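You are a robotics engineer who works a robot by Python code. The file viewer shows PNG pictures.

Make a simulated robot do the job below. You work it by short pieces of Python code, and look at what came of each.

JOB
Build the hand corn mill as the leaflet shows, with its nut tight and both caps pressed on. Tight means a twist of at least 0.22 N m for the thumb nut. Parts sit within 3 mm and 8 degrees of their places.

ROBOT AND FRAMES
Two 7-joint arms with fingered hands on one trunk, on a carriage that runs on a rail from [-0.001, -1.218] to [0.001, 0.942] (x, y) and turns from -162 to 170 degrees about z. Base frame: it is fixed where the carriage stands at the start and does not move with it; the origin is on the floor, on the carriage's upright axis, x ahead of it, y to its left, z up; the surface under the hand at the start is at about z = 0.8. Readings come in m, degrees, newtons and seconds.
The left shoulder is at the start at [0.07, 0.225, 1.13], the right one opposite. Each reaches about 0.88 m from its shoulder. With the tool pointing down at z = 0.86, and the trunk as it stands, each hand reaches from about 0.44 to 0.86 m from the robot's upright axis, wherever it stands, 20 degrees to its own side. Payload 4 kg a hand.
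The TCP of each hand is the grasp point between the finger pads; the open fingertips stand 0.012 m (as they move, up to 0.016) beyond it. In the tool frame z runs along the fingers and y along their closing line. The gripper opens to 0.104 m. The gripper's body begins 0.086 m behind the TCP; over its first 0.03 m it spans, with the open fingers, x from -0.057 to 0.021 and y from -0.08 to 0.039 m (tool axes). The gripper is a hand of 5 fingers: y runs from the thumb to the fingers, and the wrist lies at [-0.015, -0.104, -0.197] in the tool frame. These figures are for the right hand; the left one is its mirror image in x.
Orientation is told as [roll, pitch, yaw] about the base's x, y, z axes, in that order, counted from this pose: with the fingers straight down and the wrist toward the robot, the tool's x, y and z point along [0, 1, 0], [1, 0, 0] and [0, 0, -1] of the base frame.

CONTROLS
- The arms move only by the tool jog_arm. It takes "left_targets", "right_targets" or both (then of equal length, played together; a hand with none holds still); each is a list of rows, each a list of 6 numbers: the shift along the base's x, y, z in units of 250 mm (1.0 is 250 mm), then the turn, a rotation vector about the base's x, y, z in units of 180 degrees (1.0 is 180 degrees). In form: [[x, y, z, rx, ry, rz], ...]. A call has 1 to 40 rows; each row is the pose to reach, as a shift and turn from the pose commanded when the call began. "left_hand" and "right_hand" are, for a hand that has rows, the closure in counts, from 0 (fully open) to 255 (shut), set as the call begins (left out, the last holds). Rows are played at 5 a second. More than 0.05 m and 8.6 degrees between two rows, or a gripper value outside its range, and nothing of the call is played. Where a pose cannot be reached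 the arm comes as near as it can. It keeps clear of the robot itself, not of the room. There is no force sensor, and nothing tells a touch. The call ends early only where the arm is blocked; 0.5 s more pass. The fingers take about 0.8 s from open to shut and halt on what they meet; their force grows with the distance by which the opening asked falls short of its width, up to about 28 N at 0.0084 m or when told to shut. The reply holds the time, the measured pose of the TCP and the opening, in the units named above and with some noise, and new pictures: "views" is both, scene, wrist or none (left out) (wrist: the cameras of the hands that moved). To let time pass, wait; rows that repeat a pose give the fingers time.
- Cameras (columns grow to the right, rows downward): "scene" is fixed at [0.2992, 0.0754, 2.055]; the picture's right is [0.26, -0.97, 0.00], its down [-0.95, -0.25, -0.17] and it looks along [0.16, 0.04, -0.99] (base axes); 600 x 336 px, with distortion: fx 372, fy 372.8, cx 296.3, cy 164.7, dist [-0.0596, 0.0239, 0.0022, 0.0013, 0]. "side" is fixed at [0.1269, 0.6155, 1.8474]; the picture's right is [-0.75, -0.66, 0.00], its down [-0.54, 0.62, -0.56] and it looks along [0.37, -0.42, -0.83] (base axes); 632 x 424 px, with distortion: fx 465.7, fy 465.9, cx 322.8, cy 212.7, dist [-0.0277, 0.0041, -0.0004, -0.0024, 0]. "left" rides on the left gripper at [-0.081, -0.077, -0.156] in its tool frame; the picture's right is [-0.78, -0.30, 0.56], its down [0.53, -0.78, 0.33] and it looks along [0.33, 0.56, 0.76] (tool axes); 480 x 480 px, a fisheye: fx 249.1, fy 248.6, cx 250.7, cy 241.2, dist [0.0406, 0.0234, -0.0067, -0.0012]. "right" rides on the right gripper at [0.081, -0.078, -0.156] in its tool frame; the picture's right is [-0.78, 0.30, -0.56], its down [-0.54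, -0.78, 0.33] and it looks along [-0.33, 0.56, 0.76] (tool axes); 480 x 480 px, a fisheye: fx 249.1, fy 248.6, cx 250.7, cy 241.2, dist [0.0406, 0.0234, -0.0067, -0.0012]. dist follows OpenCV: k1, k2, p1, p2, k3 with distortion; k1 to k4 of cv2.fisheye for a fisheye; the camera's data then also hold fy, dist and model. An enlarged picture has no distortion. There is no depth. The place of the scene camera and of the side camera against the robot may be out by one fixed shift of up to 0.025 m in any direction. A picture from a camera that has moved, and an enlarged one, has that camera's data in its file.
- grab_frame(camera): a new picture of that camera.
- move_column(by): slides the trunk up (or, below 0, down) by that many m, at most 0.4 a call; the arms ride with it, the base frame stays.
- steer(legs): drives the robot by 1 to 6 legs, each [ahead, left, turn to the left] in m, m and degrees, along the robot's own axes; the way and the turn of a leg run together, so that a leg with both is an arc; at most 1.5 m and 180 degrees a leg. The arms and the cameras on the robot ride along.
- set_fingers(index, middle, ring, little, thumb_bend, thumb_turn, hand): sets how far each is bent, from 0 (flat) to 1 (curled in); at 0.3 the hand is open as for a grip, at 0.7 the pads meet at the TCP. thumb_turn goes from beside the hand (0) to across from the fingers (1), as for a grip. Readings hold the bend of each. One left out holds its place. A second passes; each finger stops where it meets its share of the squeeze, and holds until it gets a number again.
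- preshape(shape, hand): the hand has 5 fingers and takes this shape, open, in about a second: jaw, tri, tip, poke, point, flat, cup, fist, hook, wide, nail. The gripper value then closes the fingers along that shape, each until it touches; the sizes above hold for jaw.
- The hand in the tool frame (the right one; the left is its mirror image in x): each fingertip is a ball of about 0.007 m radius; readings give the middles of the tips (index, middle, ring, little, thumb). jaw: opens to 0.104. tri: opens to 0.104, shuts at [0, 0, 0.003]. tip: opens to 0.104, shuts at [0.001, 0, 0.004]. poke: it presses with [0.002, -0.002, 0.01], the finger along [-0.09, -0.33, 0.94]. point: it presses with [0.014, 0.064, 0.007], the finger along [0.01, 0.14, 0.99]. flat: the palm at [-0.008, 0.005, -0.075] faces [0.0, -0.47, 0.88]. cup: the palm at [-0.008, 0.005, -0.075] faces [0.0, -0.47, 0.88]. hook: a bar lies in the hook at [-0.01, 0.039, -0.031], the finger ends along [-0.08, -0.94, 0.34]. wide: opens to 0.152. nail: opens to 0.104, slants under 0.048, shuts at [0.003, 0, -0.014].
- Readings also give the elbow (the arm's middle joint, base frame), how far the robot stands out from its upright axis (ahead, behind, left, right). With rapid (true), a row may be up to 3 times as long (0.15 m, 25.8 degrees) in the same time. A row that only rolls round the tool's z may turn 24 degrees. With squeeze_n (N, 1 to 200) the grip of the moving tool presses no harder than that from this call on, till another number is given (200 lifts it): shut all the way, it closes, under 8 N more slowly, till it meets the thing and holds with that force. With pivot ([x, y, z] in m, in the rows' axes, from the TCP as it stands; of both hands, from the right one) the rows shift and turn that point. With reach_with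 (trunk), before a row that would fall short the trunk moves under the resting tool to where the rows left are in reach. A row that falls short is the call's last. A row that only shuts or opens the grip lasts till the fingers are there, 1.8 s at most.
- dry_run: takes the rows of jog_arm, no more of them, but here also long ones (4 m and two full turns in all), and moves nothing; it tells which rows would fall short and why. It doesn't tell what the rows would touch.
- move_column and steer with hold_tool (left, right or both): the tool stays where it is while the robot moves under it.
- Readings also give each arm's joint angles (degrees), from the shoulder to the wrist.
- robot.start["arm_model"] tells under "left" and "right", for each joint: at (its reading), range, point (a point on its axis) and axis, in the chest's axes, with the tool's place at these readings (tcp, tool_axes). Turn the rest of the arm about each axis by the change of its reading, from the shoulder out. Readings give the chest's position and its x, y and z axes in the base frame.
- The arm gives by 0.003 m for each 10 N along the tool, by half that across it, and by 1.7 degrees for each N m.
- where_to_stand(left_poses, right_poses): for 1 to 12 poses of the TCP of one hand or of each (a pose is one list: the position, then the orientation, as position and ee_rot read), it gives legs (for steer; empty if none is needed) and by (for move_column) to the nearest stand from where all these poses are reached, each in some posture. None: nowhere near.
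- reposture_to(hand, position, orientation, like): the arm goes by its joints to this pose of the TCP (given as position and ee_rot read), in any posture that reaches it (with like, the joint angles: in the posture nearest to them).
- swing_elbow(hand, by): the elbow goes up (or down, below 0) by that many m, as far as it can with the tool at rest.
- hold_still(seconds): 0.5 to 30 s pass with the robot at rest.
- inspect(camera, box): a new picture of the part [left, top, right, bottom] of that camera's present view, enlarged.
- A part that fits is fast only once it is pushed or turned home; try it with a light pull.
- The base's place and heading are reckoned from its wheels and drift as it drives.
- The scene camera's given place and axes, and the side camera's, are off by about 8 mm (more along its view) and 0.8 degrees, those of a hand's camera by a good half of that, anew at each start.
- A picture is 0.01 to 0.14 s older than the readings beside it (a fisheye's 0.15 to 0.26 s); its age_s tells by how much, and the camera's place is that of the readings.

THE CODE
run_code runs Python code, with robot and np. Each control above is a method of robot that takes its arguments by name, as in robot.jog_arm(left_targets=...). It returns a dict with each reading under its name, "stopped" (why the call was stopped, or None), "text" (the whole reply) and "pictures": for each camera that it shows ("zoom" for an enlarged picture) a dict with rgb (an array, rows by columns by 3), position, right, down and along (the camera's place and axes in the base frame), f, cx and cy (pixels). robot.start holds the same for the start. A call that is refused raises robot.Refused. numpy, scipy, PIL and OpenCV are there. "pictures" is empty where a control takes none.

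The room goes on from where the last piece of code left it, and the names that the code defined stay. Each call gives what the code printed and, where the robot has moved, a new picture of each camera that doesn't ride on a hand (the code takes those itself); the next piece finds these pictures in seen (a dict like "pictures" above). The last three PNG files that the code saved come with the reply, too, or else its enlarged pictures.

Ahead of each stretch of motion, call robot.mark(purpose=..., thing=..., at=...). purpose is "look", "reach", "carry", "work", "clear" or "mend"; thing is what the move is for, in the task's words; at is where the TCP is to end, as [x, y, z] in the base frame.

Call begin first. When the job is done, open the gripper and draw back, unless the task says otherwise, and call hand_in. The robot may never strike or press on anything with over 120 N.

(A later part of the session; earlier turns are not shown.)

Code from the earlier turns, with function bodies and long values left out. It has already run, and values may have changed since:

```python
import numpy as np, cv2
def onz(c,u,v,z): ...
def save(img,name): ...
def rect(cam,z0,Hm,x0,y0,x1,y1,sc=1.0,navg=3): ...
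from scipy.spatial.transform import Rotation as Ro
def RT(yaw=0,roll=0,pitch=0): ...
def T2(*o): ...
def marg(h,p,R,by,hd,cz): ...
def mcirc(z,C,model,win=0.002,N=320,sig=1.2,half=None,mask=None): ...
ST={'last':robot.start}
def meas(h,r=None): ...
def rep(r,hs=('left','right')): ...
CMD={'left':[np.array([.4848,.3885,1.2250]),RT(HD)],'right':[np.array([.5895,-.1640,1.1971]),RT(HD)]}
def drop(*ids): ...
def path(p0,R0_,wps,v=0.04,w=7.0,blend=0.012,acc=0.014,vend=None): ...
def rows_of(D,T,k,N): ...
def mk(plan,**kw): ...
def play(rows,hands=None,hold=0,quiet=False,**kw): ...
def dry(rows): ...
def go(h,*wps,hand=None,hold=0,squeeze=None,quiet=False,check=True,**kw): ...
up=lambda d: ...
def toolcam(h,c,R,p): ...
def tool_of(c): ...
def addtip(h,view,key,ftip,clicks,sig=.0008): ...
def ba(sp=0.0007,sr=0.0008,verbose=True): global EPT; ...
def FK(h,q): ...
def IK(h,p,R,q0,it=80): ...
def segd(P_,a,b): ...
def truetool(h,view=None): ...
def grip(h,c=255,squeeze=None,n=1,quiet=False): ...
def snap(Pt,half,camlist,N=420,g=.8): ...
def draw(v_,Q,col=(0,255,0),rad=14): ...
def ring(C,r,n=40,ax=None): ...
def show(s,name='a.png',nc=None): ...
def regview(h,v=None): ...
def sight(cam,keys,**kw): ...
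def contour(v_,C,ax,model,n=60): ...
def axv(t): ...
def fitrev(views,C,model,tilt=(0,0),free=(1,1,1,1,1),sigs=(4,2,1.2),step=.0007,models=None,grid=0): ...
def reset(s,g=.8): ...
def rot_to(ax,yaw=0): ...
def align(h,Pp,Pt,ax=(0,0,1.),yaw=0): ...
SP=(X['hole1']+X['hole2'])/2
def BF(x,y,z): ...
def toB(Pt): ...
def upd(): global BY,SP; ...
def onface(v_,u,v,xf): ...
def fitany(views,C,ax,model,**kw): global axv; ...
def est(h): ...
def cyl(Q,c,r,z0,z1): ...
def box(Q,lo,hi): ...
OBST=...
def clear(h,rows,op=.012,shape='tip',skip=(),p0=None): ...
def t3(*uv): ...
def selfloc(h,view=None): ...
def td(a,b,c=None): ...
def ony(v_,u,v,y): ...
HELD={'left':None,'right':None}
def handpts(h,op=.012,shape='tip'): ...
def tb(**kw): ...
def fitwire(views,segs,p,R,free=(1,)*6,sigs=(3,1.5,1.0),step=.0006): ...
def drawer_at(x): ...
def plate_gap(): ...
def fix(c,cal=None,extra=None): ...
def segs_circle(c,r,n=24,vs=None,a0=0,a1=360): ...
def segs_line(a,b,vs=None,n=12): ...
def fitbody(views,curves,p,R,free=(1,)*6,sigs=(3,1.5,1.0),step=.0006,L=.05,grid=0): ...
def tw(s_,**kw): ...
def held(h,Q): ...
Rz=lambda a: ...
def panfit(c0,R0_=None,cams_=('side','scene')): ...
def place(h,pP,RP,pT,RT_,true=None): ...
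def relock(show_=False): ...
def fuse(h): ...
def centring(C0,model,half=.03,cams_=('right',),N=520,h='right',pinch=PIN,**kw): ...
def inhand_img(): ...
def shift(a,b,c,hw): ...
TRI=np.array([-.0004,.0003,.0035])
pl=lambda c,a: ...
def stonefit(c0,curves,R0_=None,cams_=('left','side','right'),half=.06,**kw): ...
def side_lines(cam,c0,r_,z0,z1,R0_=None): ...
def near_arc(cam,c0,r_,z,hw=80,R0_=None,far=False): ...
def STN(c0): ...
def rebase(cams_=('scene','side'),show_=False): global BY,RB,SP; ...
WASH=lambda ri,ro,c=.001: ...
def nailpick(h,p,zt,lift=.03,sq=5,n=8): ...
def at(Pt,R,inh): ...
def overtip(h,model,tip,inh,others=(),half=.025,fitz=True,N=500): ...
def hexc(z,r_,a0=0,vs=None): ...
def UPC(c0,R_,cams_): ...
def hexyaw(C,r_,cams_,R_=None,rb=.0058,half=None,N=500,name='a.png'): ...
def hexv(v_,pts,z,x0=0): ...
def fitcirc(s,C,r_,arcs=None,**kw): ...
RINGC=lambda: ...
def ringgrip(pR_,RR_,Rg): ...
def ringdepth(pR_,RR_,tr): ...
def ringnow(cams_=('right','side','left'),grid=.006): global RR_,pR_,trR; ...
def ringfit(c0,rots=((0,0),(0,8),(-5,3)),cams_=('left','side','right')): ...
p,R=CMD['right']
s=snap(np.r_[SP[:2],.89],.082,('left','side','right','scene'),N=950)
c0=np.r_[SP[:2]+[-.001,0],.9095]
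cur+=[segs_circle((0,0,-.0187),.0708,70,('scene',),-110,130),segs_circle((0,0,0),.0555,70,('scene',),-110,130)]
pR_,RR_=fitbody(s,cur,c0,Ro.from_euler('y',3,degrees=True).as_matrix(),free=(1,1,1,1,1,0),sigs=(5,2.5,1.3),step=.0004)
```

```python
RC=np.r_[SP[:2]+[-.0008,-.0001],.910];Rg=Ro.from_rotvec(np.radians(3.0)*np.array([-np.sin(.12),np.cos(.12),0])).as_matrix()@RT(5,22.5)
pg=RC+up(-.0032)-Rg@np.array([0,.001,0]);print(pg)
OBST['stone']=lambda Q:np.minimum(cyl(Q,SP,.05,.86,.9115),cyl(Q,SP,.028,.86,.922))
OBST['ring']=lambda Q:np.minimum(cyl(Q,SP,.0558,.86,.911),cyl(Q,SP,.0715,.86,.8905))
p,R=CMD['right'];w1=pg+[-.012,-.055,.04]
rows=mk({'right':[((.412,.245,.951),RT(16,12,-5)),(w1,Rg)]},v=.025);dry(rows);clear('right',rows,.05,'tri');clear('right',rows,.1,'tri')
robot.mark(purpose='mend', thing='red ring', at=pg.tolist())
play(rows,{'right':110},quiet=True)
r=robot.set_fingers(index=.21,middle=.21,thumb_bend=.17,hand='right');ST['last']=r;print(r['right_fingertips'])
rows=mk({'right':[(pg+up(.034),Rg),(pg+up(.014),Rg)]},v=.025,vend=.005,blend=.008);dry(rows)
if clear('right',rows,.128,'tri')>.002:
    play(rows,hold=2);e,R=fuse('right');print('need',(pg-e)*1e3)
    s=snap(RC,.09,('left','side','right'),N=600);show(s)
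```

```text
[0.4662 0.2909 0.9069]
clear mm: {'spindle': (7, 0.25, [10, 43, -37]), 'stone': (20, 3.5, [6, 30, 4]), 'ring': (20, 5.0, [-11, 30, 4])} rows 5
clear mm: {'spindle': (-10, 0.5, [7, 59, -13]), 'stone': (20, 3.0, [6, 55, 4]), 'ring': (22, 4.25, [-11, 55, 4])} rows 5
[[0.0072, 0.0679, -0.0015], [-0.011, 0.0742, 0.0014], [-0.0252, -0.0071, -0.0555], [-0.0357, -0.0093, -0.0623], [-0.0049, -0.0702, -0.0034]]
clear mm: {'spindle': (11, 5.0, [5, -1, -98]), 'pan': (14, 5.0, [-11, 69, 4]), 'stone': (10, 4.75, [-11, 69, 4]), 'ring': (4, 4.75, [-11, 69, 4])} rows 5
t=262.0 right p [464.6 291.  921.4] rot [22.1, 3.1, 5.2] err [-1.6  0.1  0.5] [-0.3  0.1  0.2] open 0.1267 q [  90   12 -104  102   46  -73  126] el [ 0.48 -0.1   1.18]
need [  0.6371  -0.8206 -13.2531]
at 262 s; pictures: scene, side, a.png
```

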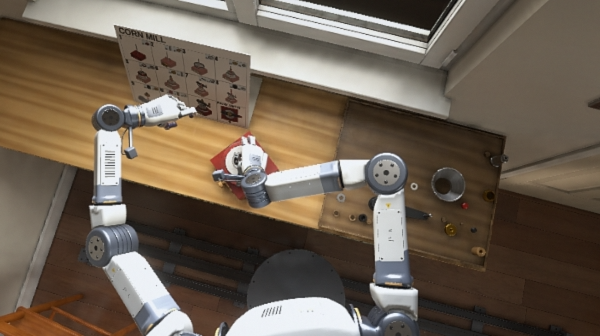

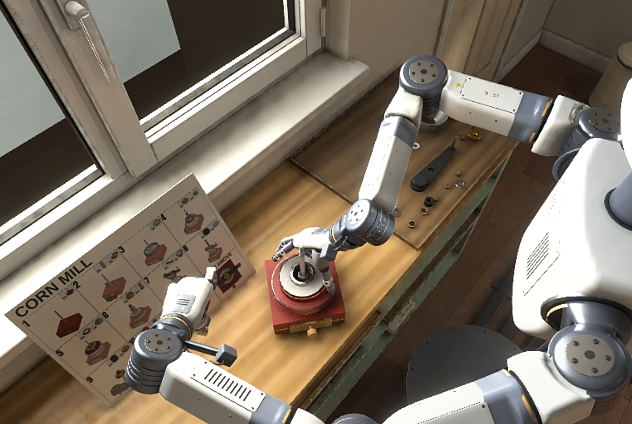

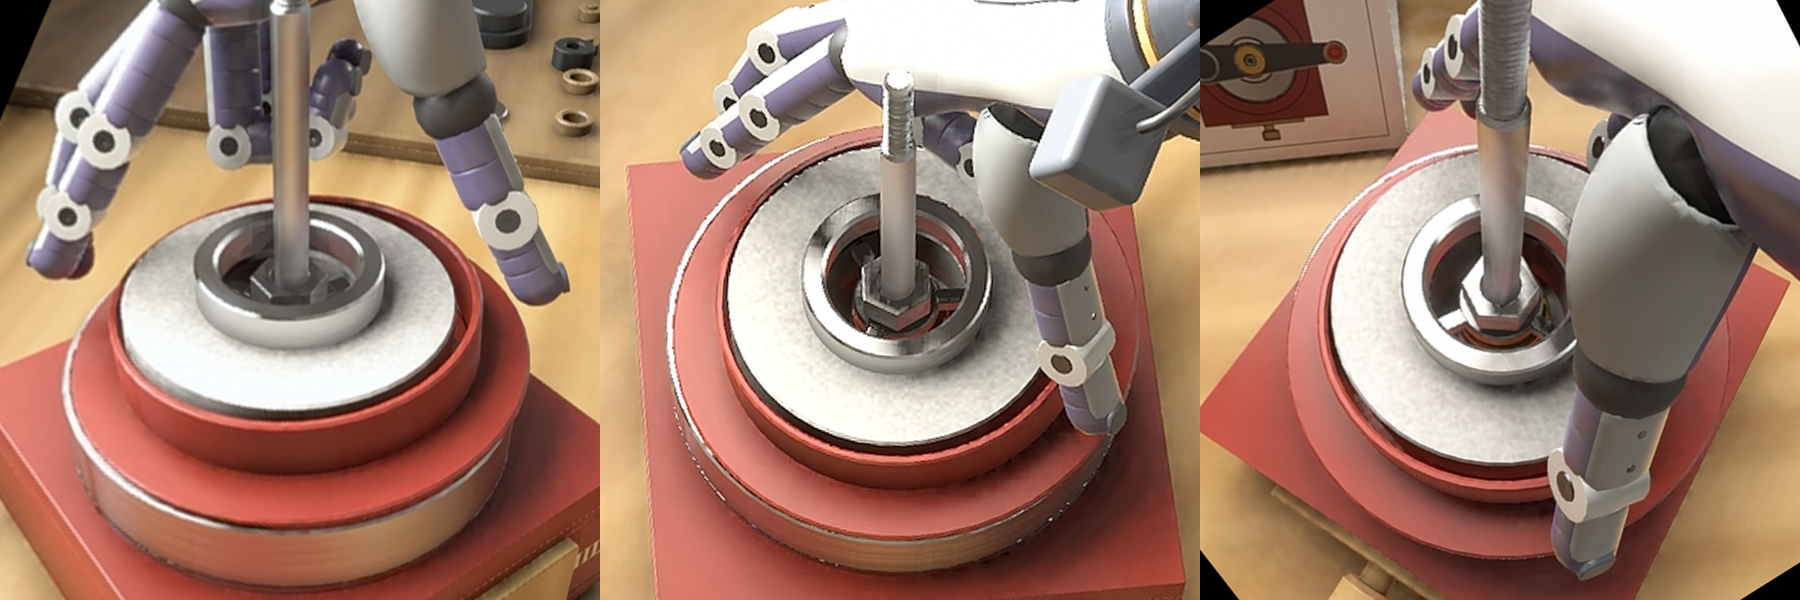

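```python
p,R=CMD['right']
go('right',(p+[.0012,-.0003,-.0138],None),v=.006,check=False)
grip('right',255,9,n=4)
p,R=CMD['right'];Rl=Ro.from_rotvec(-np.radians(3.0)*np.array([-np.sin(.12),np.cos(.12),0])).as_matrix()@R
go('right',(p+[.0003,0,.0045],Rl),(p+[.002,.0002,.0055],Rl),v=.003,w=1.5,blend=.001,check=False,hold=1)
s=snap(np.r_[SP[:2],.895],.082,('left','side','scene'),N=640)
show(s)
```

```text
t=263.0 right p [466.5 290.2 906.7] rot [22.1, 3.1, 5.2] err [-0.9 -0.4 -0.4] [-0.3  0.1  0.2] open 0.1267 q [  88   12 -104  101   44  -72  127] el [ 0.48 -0.1   1.17]
t=264.3 right p [467.  289.6 908.3] rot [22.2, 3.0, 5.2] err [-0.4 -1.   1.2] [-0.2 -0.   0.2] open 0.1014 q [  88   12 -104  101   44  -72  127] el [ 0.48 -0.1   1.17]
  tips [0.0089, 0.0598, 0.0015] [-0.0015, -0.0639, 0.0003] [0.3, 0.3, 0.99, 1.0, 0.23, 0.98]
t=265.3 right p [470.  290.2 911.9] rot [22.7, 0.1, 5.2] err [ 0.6 -0.6 -0.7] [0.2 0.1 0.2] open 0.1012 q [  89   11 -105  102   41  -74  129] el [ 0.48 -0.1   1.17]
at 265 s; pictures: scene, side, a.png
```

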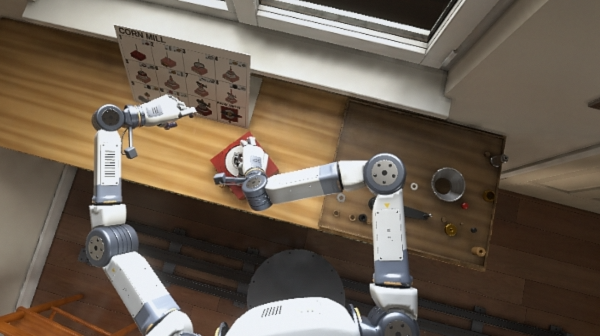

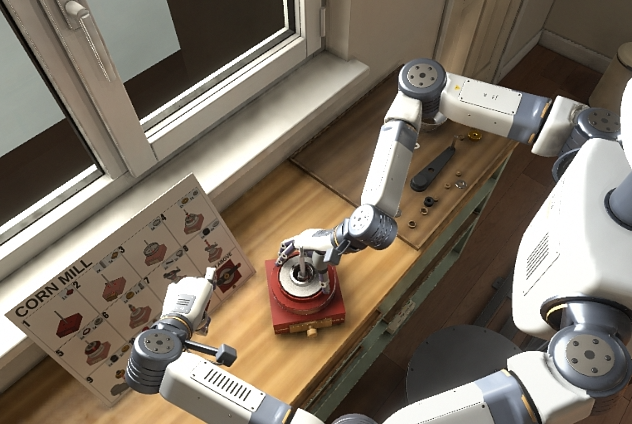

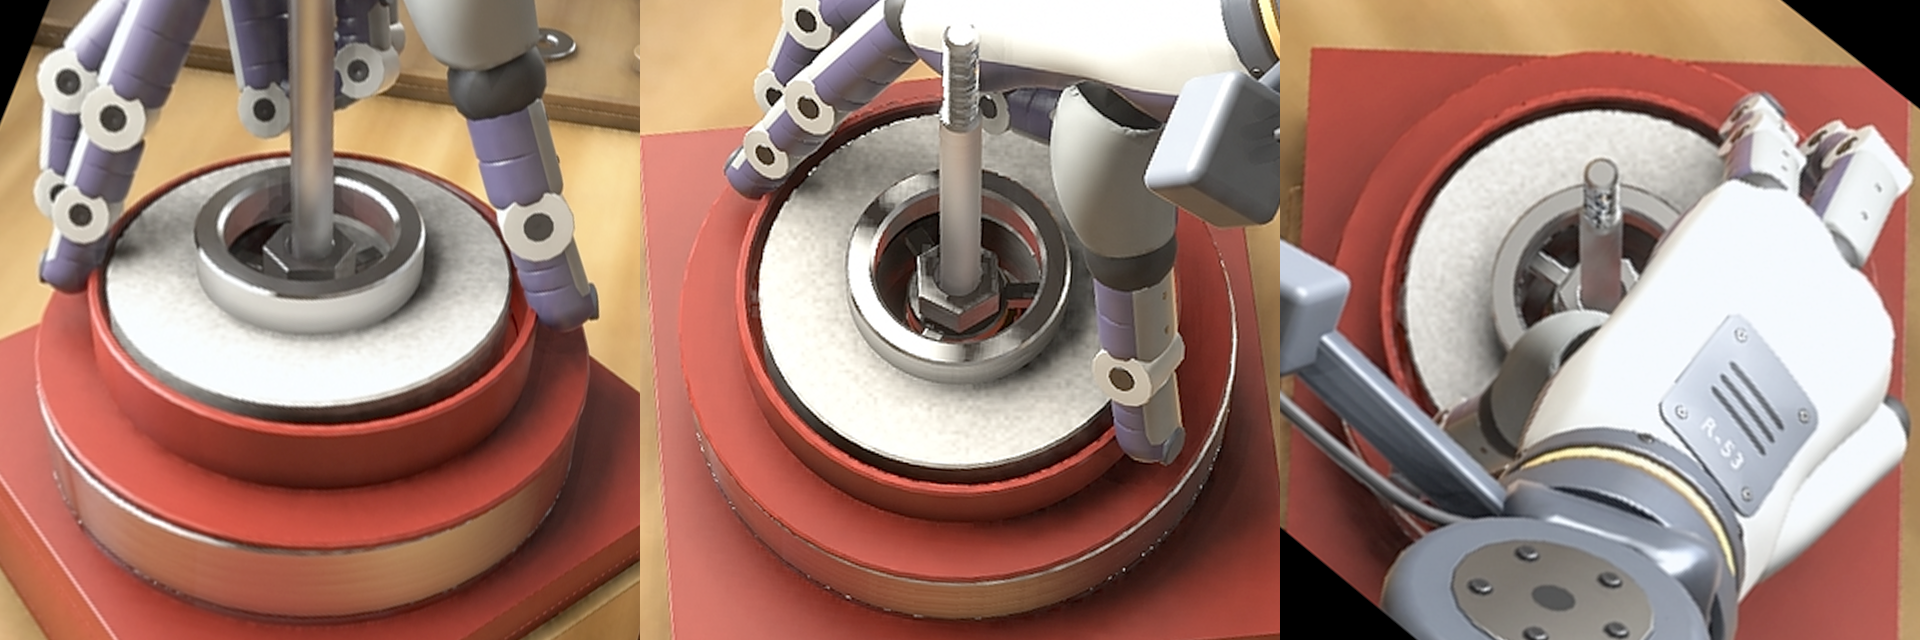

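```python
p,R=CMD['right']
go('right',(p+[-.0005,0,-.0055],None),v=.004,check=False)
robot.mark(purpose='clear', thing='red ring', at=[0.468,0.29,0.94])
r=robot.set_fingers(index=.23,middle=.23,thumb_bend=.2,hand='right');ST['last']=r
s=snap(np.r_[SP[:2],.895],.082,('left','side','right'),N=640)
for v_ in s.values():
    draw(v_,ring(np.r_[SP[:2],.9085],.0555,50));draw(v_,ring(np.r_[SP[:2],.8898],.071,60))
show(s)
```

```text
t=265.8 right p [469.3 290.4 909.5] rot [23.0, 0.4, 5.1] err [ 0.4 -0.4  2.4] [0.5 0.4 0.1] open 0.1011 q [  88   11 -105  102   41  -73  128] el [ 0.48 -0.1   1.17]
at 267 s; pictures: scene, side, a.png
```

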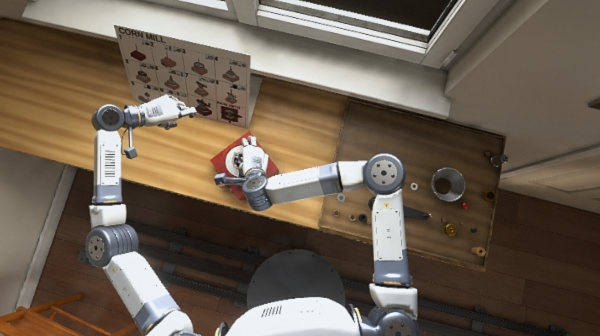

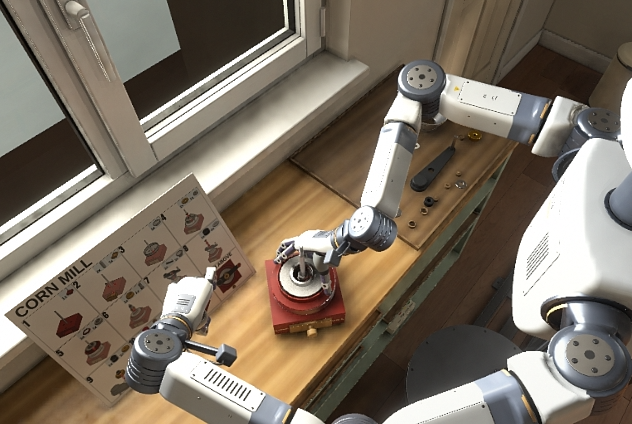

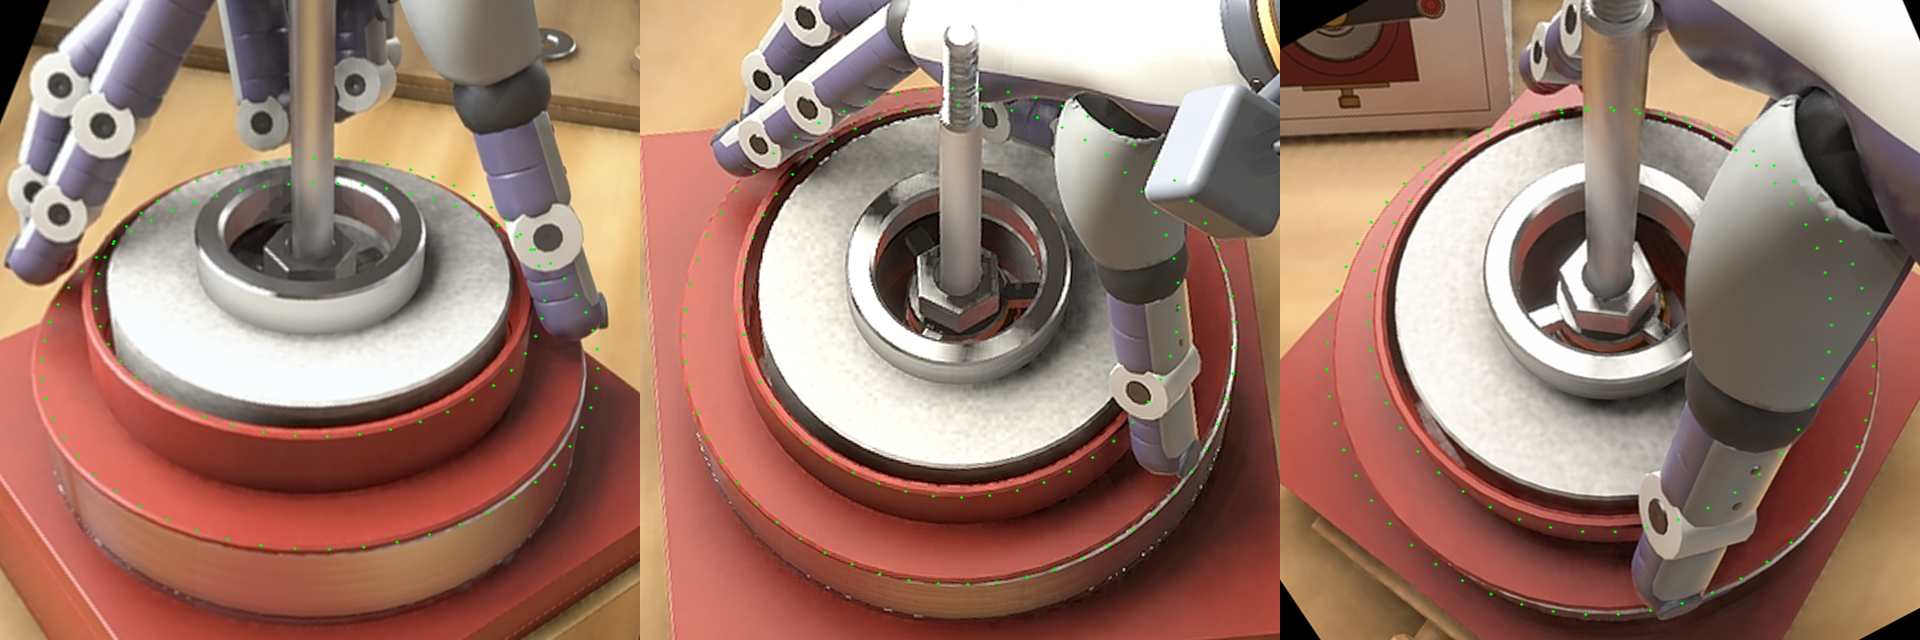

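```python
RL0,RL1=.085,.14;relock();rebase(('side',))
s=snap(np.r_[SP[:2],.9175],.0115*1.7,('side','right','left'),N=500);show(s,'a.png');sH=s
s=snap(np.array([.695,-.523,.847]),.055,('scene','side'),N=700);show(s,'b.png');sS=s
s=snap(np.array([.575,-.522,.815]),.035,('scene','side'),N=500);show(s,'c.png');sC=s
```

```text
left relock [ 0.09 -0.28 -0.73] [0.3983 0.5293 1.1028]
base moved [ 0.   -0.29  0.  ] -0.02 tip {'side': array([-0.08,  0.19,  0.  ])}
at 267 s; pictures: a.png, b.png, c.png
```

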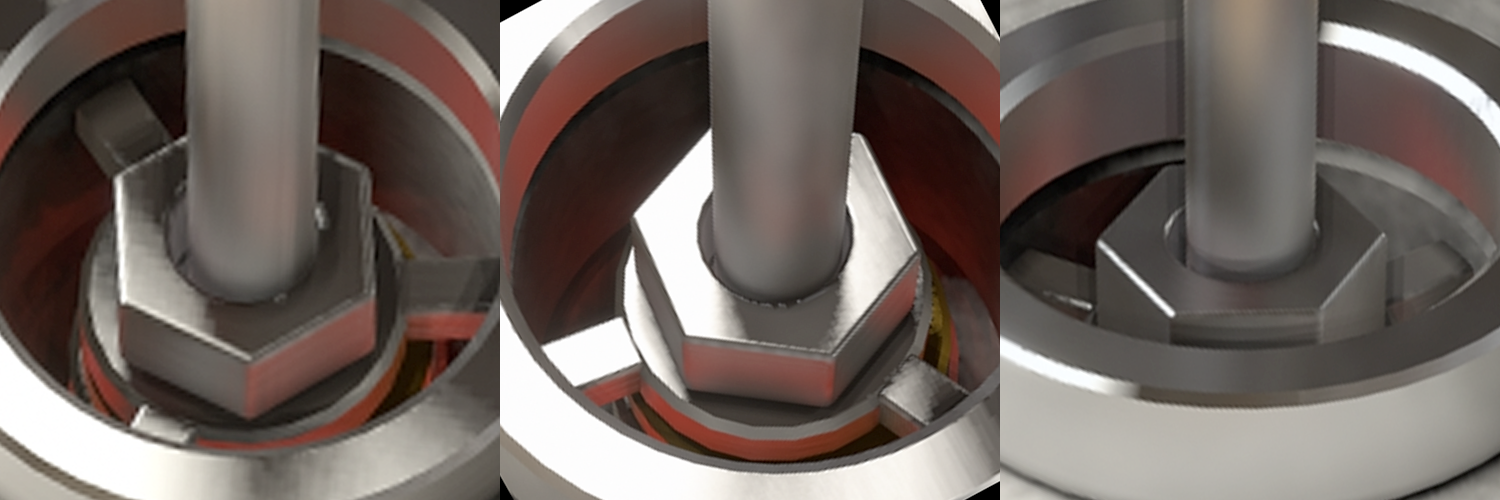

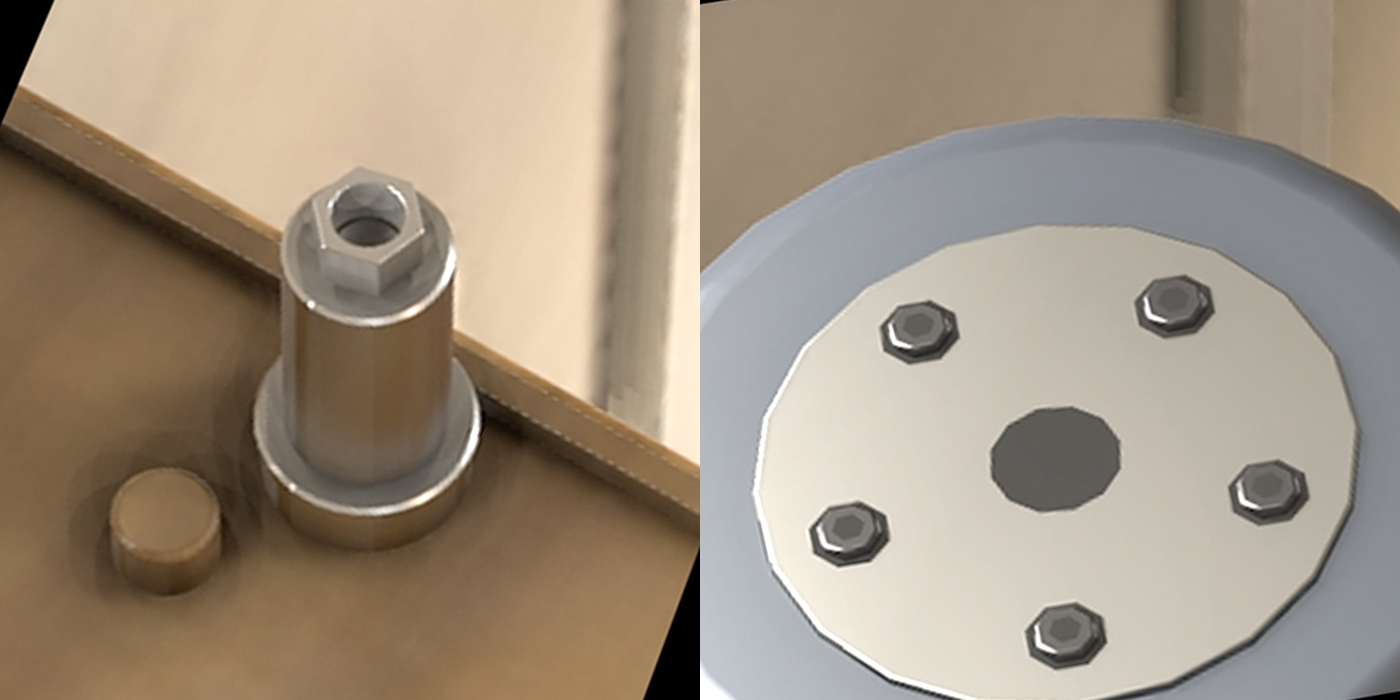

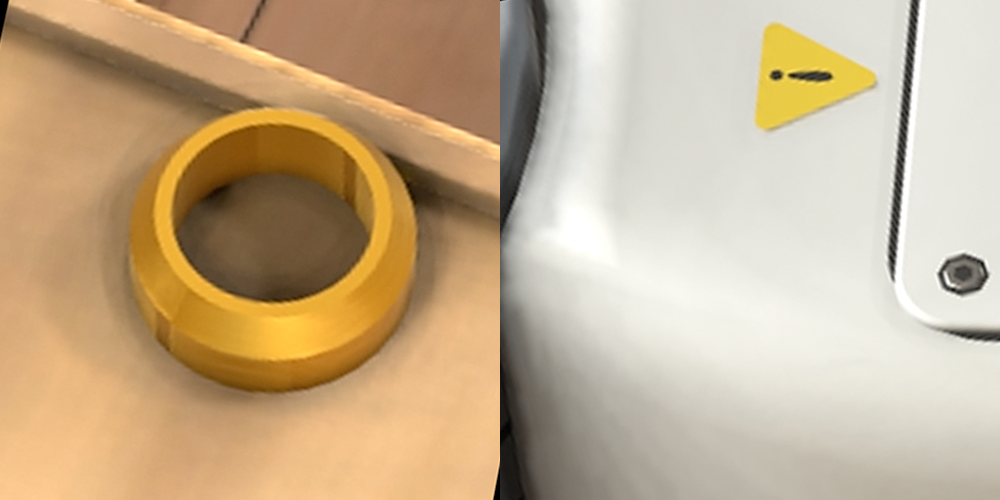

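```python
hexv(sH['side'],[(118,176),(372,293),(122,300),(368,170)],.9175)
hexv(sH['right'],[(634,218),(918,252),(686,338),(858,134),(835,355),(712,130)],.9175,500)
hexv(sH['left'],[(1098,243),(1386,236),(1172,314),(1316,166),(1320,310),(1168,167)],.9175,1000)
v_=sS['scene']
b=onz(v_,368,549,.807);d=(b-v_['position'])*[1,1,0];d/=np.linalg.norm(d);SC=b+d*.018;print('foot',SC)
def zon(v_,u,w,C):
    """height at which the pixel's ray passes the upright through C"""
    zs=np.linspace(.79,1.1,3101);Q=np.array([onz(v_,u,w,z) for z in zs[[0,-1]]]);Q=Q[0]+(Q[1]-Q[0])*((zs-.79)/.31)[:,None];i=np.argmin(np.hypot(*(Q[:,:2]-C[:2]).T));return round(zs[i],4)
print('hex top',zon(v_,368,216,SC),'shoulder',zon(v_,369,251,SC),'flange top',zon(v_,368,424,SC))
hexv(v_,[(358,168),(411,181),(421,232),(377,264),(325,250),(315,199)],zon(v_,368,216,SC))
print('peg',onz(v_,166,510,.821))
v_=sC['scene'];b=onz(v_,273,391,.807);d=(b-v_['position'])*[1,1,0];d/=np.linalg.norm(d);CC=b+d*.02;print('collar',CC,'top',zon(v_,273,212,CC),'shoulder',zon(v_,273,236,CC))
```

```text
centre [469.1 290.4 917.5] r 11.18 yaw world 18.1 yaw to base -3.7
centre [469.  289.1 917.5] r 11.13 yaw world 20.3 yaw to base -1.4
centre [468.8 289.8 917.5] r 11.24 yaw world 17.9 yaw to base -3.9
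foot [ 0.6949 -0.5284  0.807 ]
hex top 0.8798 shoulder 0.8694 flange top 0.8159
centre [ 695.2 -528.4  879.8] r 8.87 yaw world 14.1 yaw to base -7.7
peg [ 0.7116 -0.4951  0.821 ]
collar [ 0.5727 -0.5251  0.807 ] top 0.8227 shoulder 0.8156
at 267 s; pictures: none, as the robot has not moved
```

```python
s=snap(np.array([.455,-.222,.815]),.022,('scene','side'),N=600);sK=s;show(s,'a.png')
print(rect.shape if hasattr(rect,'shape') else type(rect))
try:
    save(cv2.resize(rect,None,fx=min(1,1900/rect.shape[1]),fy=min(1,1900/rect.shape[1]),interpolation=cv2.INTER_AREA),'b.png')
except Exception as e: print(e)
```

```text
<class 'function'>
'function' object has no attribute 'shape'
at 267 s; pictures: a.png
```

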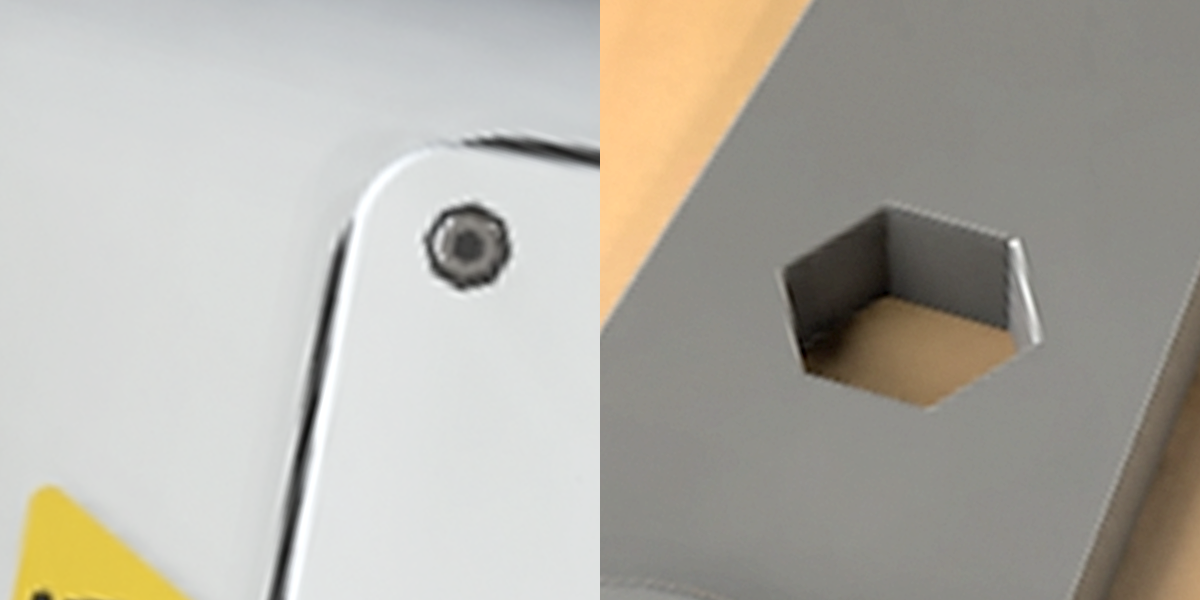

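```python
hexv(sK['side'],[(886,202),(1018,237),(1042,344),(931,409),(804,373),(777,269)],.8165,600)
SC=np.array([.695,-.5284,.807])
OBST['ring']=lambda Q:np.minimum(cyl(Q,SP,.0558,.86,.909),cyl(Q,SP,.0715,.86,.89))
OBST['peg_sleeve']=lambda Q:cyl(Q,(.7116,-.4951),.009,.8,.823)
OBST['p_sleeve']=lambda Q:np.minimum(cyl(Q,SC,.0135,.8,.87),np.minimum(cyl(Q,SC,.018,.8,.82),cyl(Q,SC,.009,.8,.881)))
OBST['p_collar']=lambda Q:cyl(Q,CC,.02,.8,.823)
for yw in(-40,-20,0,20):
    Rg=RT(yw,22);pg=np.r_[SC[:2],.851]-Rg@TRI
    print(yw,np.round(IK('right',pg,Rg,np.array([85,78,-114,96,39,-34,104.]))[0]))
```

```text
centre [ 453.6 -220.5  816.5] r 10.28 yaw world 0.6 yaw to base -21.1
-40 [ 51.  91. -87.  70.  81. -17.  65.]
-20 [ 31.  88. -67.  56. 146. -24. -16.]
0 [ 19.  70. -11.  33. 112. -58. -36.]
20 [ 38.  66. -14.  20. 101. -78. -57.]
at 267 s; pictures: none, as the robot has not moved
```

```python
Rg=RT(-42,22);pg=np.r_[SC[:2],.8505]-Rg@TRI
p,R=CMD['right'];xs=-R[:,0]*[1,1,0];xs/=np.linalg.norm(xs)
wps=[(p+up(.03),None),(p+up(.05)+xs*.06,None),((.56,-.08,.98),RT(-15,22)),((.64,-.42,.96),RT(-38,22)),(pg+up(.075),Rg),(pg+up(.048),Rg)]
rows=mk({'right':wps},vend=.006);assert dry(rows)
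m=clear('right',rows,.125,'tri',skip=('ring','pan','stone','base'))
robot.mark(purpose='reach', thing='drive sleeve', at=pg.tolist())
if m>.005:
    play(rows,hold=2);e,R=fuse('right')
    s=snap(SC+up(.04),.055,('right','scene','side'),N=640);show(s)
```

```text
clear mm: {'spindle': (11, 0.0, [7, 11, -91])} rows 27
t=273.0 right p [ 694.4 -529.4  900.7] rot [21.9, 0.1, -42.1] err [ 0.3 -0.5 -1.2] [-0.   0.1 -0.1] open 0.1213 q [  83   97 -104   77   75  -31   64] el [ 0.26 -0.5   1.18]
at 273 s; pictures: scene, side, a.png
```

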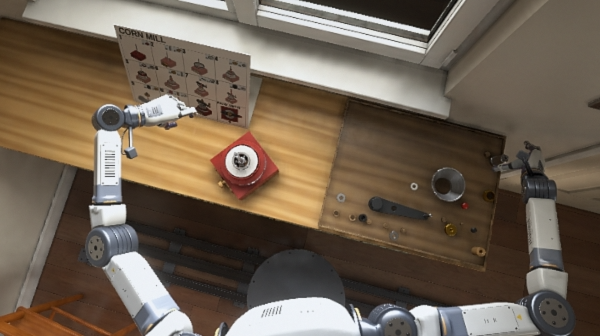

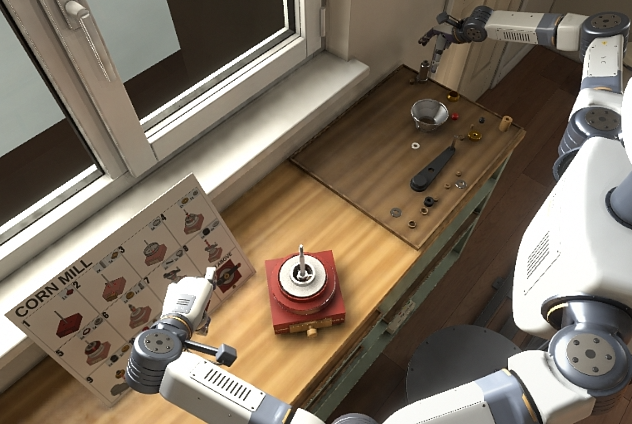

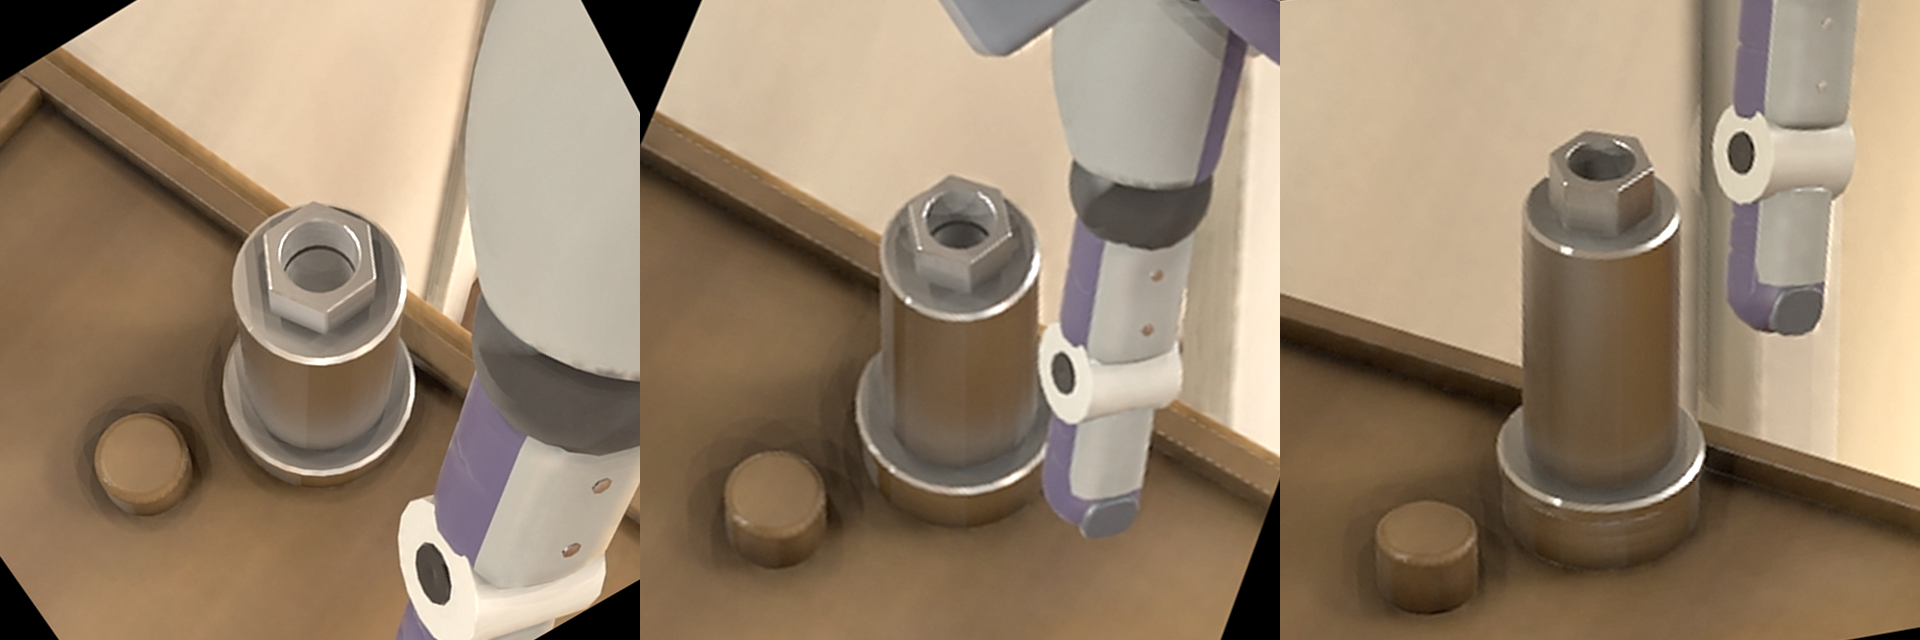

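```python
top=tw(s,right=(320,256),scene=(959,218),side=(1601,163))
print(top)
sh_=fitcirc(s,np.r_[SC[:2],.870],.013);fl_=fitcirc(s,np.r_[SC[:2],.8195],.0175,arcs={k:(-100,100) for k in s});bo_=fitcirc(s,np.r_[SC[:2],.807],.018,arcs={k:(-60,60) for k in s})
show(s)
```

```text
(array([ 0.5692, -0.5097,  0.9856]), [0.0979, 0.0169, 0.1036])
[ 693.8 -526.1  872.    13. ]
[ 694.2 -527.1  820.5   18.1]
[ 695.7 -529.   809.1   18.8]
at 273 s; pictures: a.png
```

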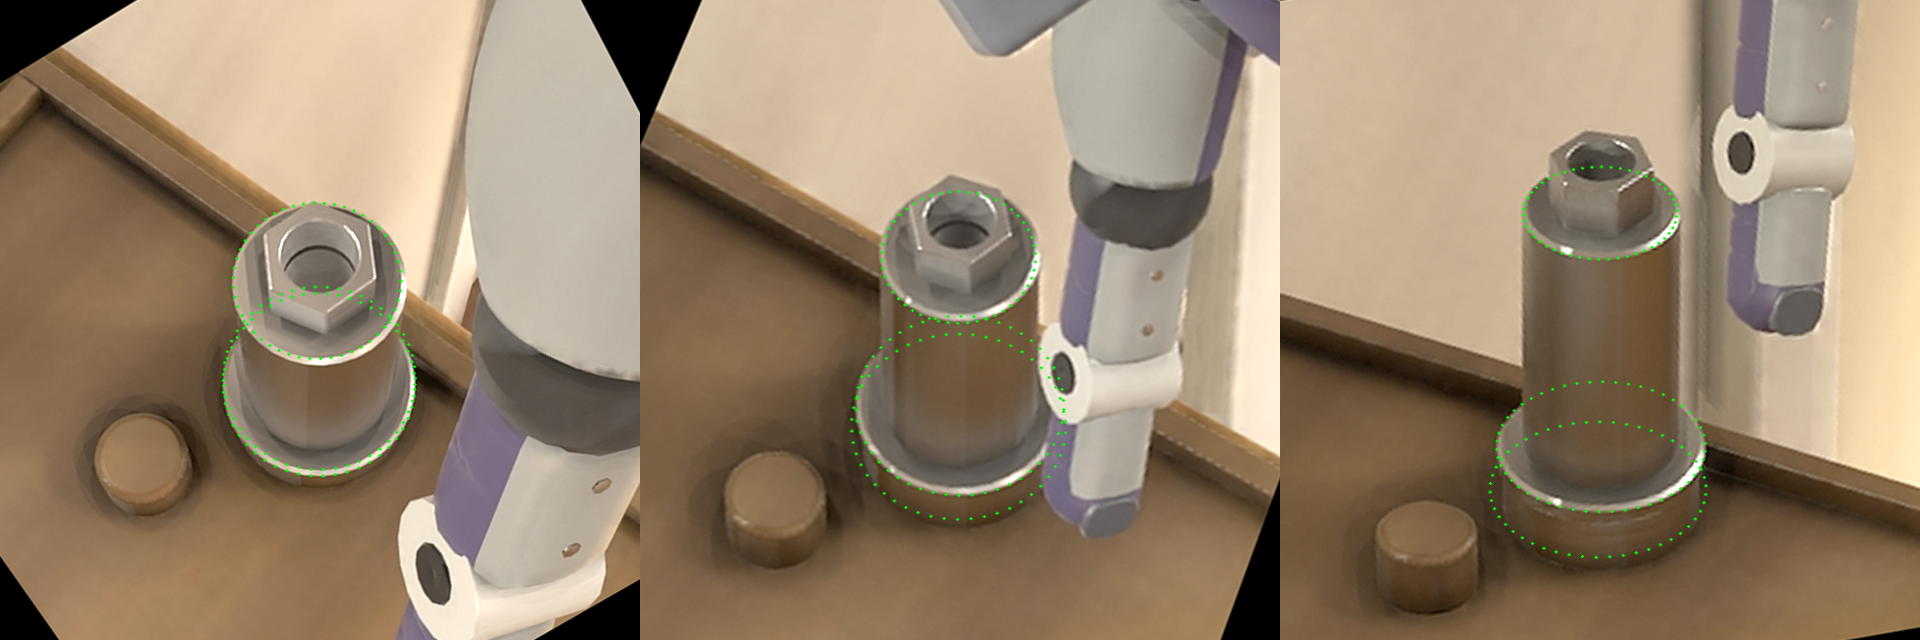

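```python
top,er=tw(s,right=(320,256),scene=(319,218),side=(321,163));print(top,er)
hexv(s['right'],[(314,203),(366,223),(376,279),(325,310),(267,290),(264,231)],top[2])
SC=np.array([.6940,-.5264,.807])
print('bottom',zon(s['side'],321,568,SC+[0,0,0]-np.r_[(SC-s['side']['position'])[:2]/np.linalg.norm((SC-s['side']['position'])[:2]),0]*.018))
SLV=[('c',.013,-.0105),('c',.0058,0),('s',.0135,-.058,-.013),('c',.0177,-.0605,100)]
d=centring(np.r_[SC[:2],top[2]],SLV,.05,('right','side'),N=640,pinch=TRI)
```

```text
[ 0.6937 -0.5264  0.8826] [0.0007, 0.0009, 0.0003]
centre [ 693.3 -525.9  882.6] r 8.96 yaw world 12.8 yaw to base -8.9
bottom 0.8084
Traceback (most recent call last):
  File "code91", line 10, in centring
    C,_=fitrev({h:s[h]},C0,model,free=(1,1,0,0,0),sigs=(3,1.5),step=.0005,**kw)
        ~~~~~~^^^^^^^^^^^^^^^^^^^^^^^^^^^^^^^^^^^^^^^^^^^^^^^^^^^^^^^^^^^^^^^^^
  File "code31", line 50, in fitrev
    o=minimize(score,y0,method='Nelder-Mead',options=dict(initial_simplex=np.vstack([y0,y0+np.eye(nf)*sig/3]),xatol=.02,fatol=1e-4,maxfev=500));x[fr]+=o.x*sc_[fr]
  File "code31", line 43, in score
    Q,T=contour(v_,xx[:3],axv(xx[3:]),(models or {}).get(k,model));uv=proj(v_,Q);tt=proj(v_,Q+T*1e-4)-uv;tt/=np.linalg.norm(tt,axis=1,keepdims=True)+1e-12
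        ~~~~~~~^^^^^^^^^^^^^^^^^^^^^^^^^^^^^^^^^^^^^^^^^^^^^^^^^^^
  File "code31", line 27, in contour
    t=np.concatenate([np.radians(np.linspace(c-h,c+h,max(5,int(n*h/180)))) for c,h in arcs])
                                                                               ^^^
TypeError: cannot unpack non-iterable int object
at 273 s; pictures: 2572_zoom.png, 2573_zoom.png, 2574_zoom.png
```

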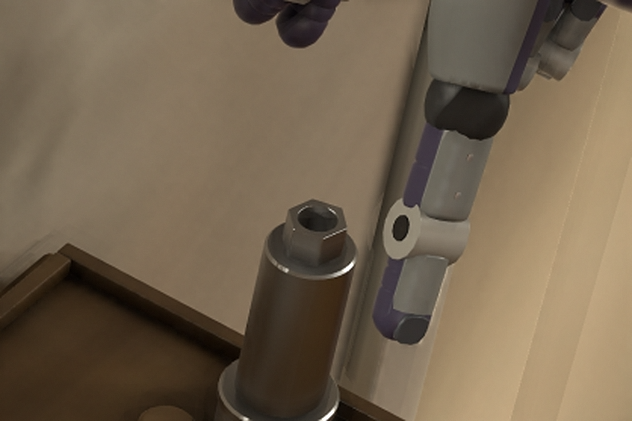

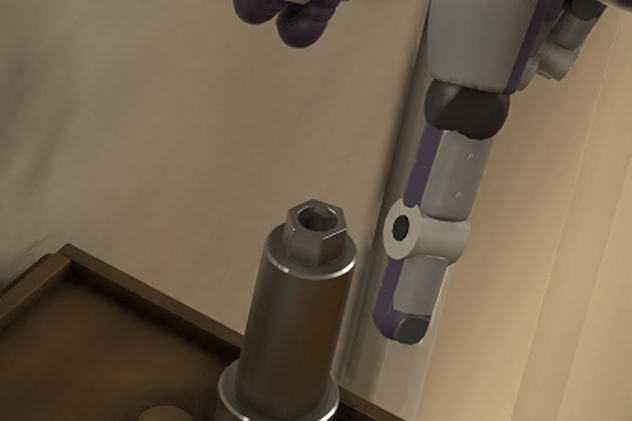

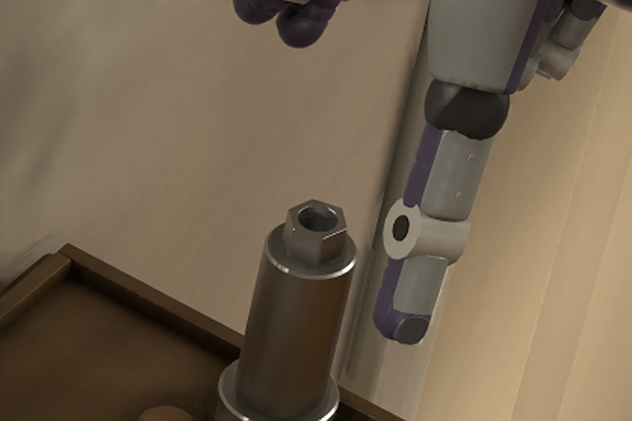

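```python
SLV=[('c',.013,-.0105),('c',.0058,0),('s',.0135,-.058,-.013),('c',.0177,-.0605,[(0,100)])]
tg=np.array([.6934,-.5260,.851]);dl=tg-(e+R@TRI);print(dl*1e3)
p=CMD['right'][0]
go('right',(p+dl*[1,1,.4],None),(p+dl,None),hand=142,v=.012,vend=.005,blend=.004,hold=1,check=False)
d=centring(np.r_[SC[:2],.8826],SLV,.05,('right','side'),N=640,pinch=TRI)
```

```text
[ -2.1583   2.2546 -46.3699]
t=274.7 right p [ 691.5 -526.7  855.1] rot [21.9, 0.1, -42.1] err [-0.5 -0.1 -0.4] [-0.   0.1 -0.1] open 0.0472 q [  79   94 -108   74   72  -23   70] el [ 0.27 -0.5   1.18]
part-model [-1.2  0.3  0. ] | part from pinch: left 0.4 ahead 0.0 top above pinch 30.6 | err [-0.3 -0.3 -0.2]
at 275 s; pictures: scene, side, a.png
```

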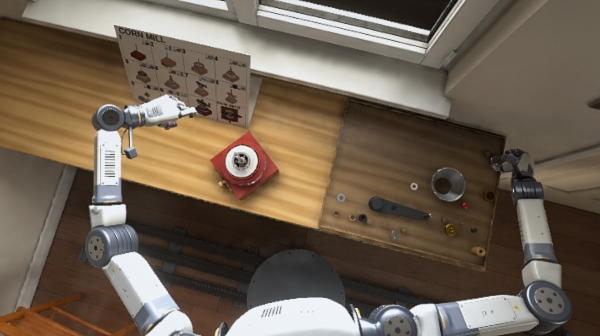

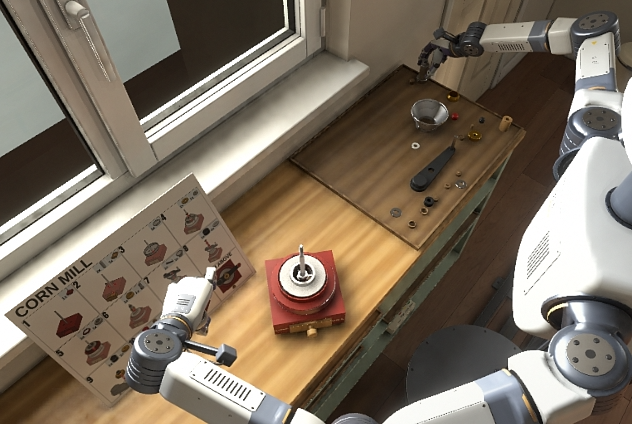

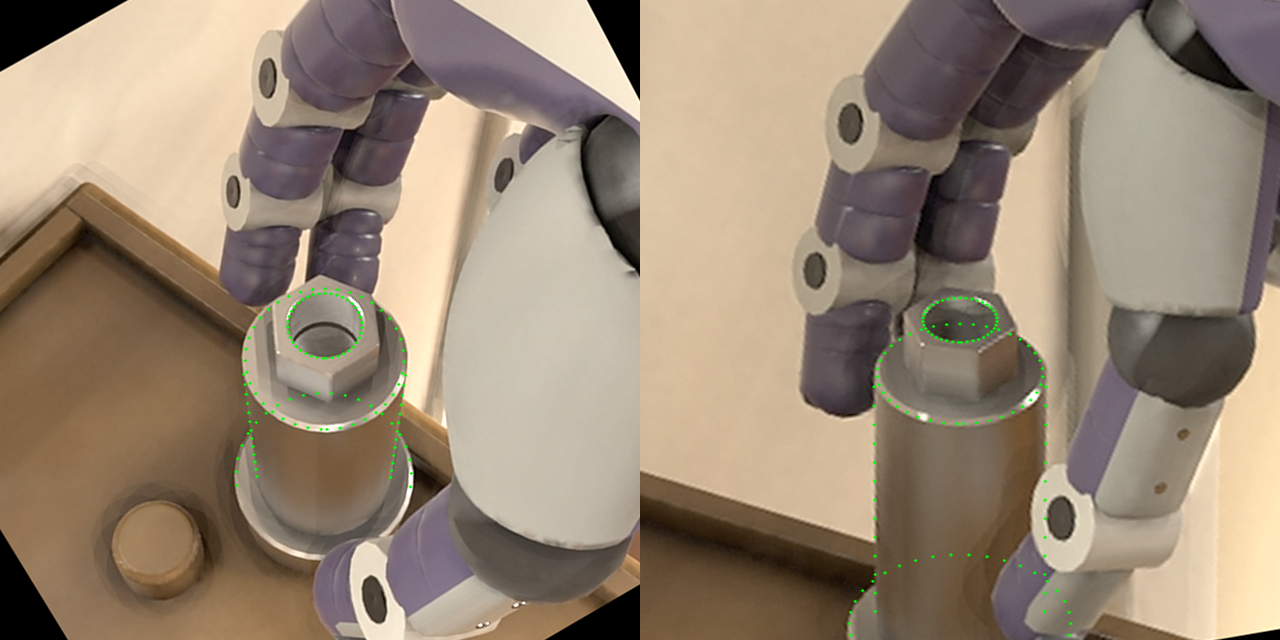

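```python
r=grip('right',255,18,n=3);print(r['right_fingertips'])
assert .018<r['right_opening']<.03
OBST.pop('p_sleeve')
robot.mark(purpose='carry', thing='drive sleeve', at=[0.468,0.291,0.956])
go('right',(CMD['right'][0]+up(.022),None),v=.01,hold=2,check=False)
SLV=[('c',.013,-.0105),('c',.0058,0),('s',.0135,-.056,-.014),('c',.0177,-.0605,[(180,100)]),('c',.018,-.075,[(180,70)])]
def slvfit(c0,cams_,ax=(0,0),half=.055,**kw):
    e,R=fuse('right');s=snap(c0+up(-.035),half,cams_,N=640)
    C,ax=fitrev(s,c0,SLV,tilt=ax,sigs=(5,2.5,1.2),step=.0005,**kw)
    print('top',np.round(C*1e3,1),'tilt',np.round(np.degrees(ax[:2]),1),'in hand',np.round(R.T@(C-e)*1e3,1),'err',np.round((e-CMD['right'][0])*1e3,1));show(s);return C,ax,(e,R),s
C,ax,tr,s=slvfit(np.r_[SC[:2],.904],('right','side','scene'))
```

```text
t=276.7 right p [ 691.7 -526.7  855.3] rot [21.9, 0.0, -42.1] err [-0.3 -0.1 -0.2] [-0.1  0.1 -0.1] open 0.0179 q [  79   94 -108   74   72  -23   71] el [ 0.27 -0.5   1.18]
  tips [0.0091, 0.0145, 0.0039] [0.0, -0.0178, 0.0032] [0.63, 0.64, 0.98, 1.0, 0.62, 1.0]
[[0.0091, 0.0145, 0.0039], [-0.0087, 0.0147, 0.0044], [-0.0242, -0.0076, -0.0596], [-0.0352, -0.0079, -0.0672], [0.0, -0.0178, 0.0032]]
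Traceback (most recent call last):
  File "code161", line 2, in <module>
    assert .018<r['right_opening']<.03
           ^^^^^^^^^^^^^^^^^^^^^^^^^^^
AssertionError
at 277 s; pictures: scene, side
```

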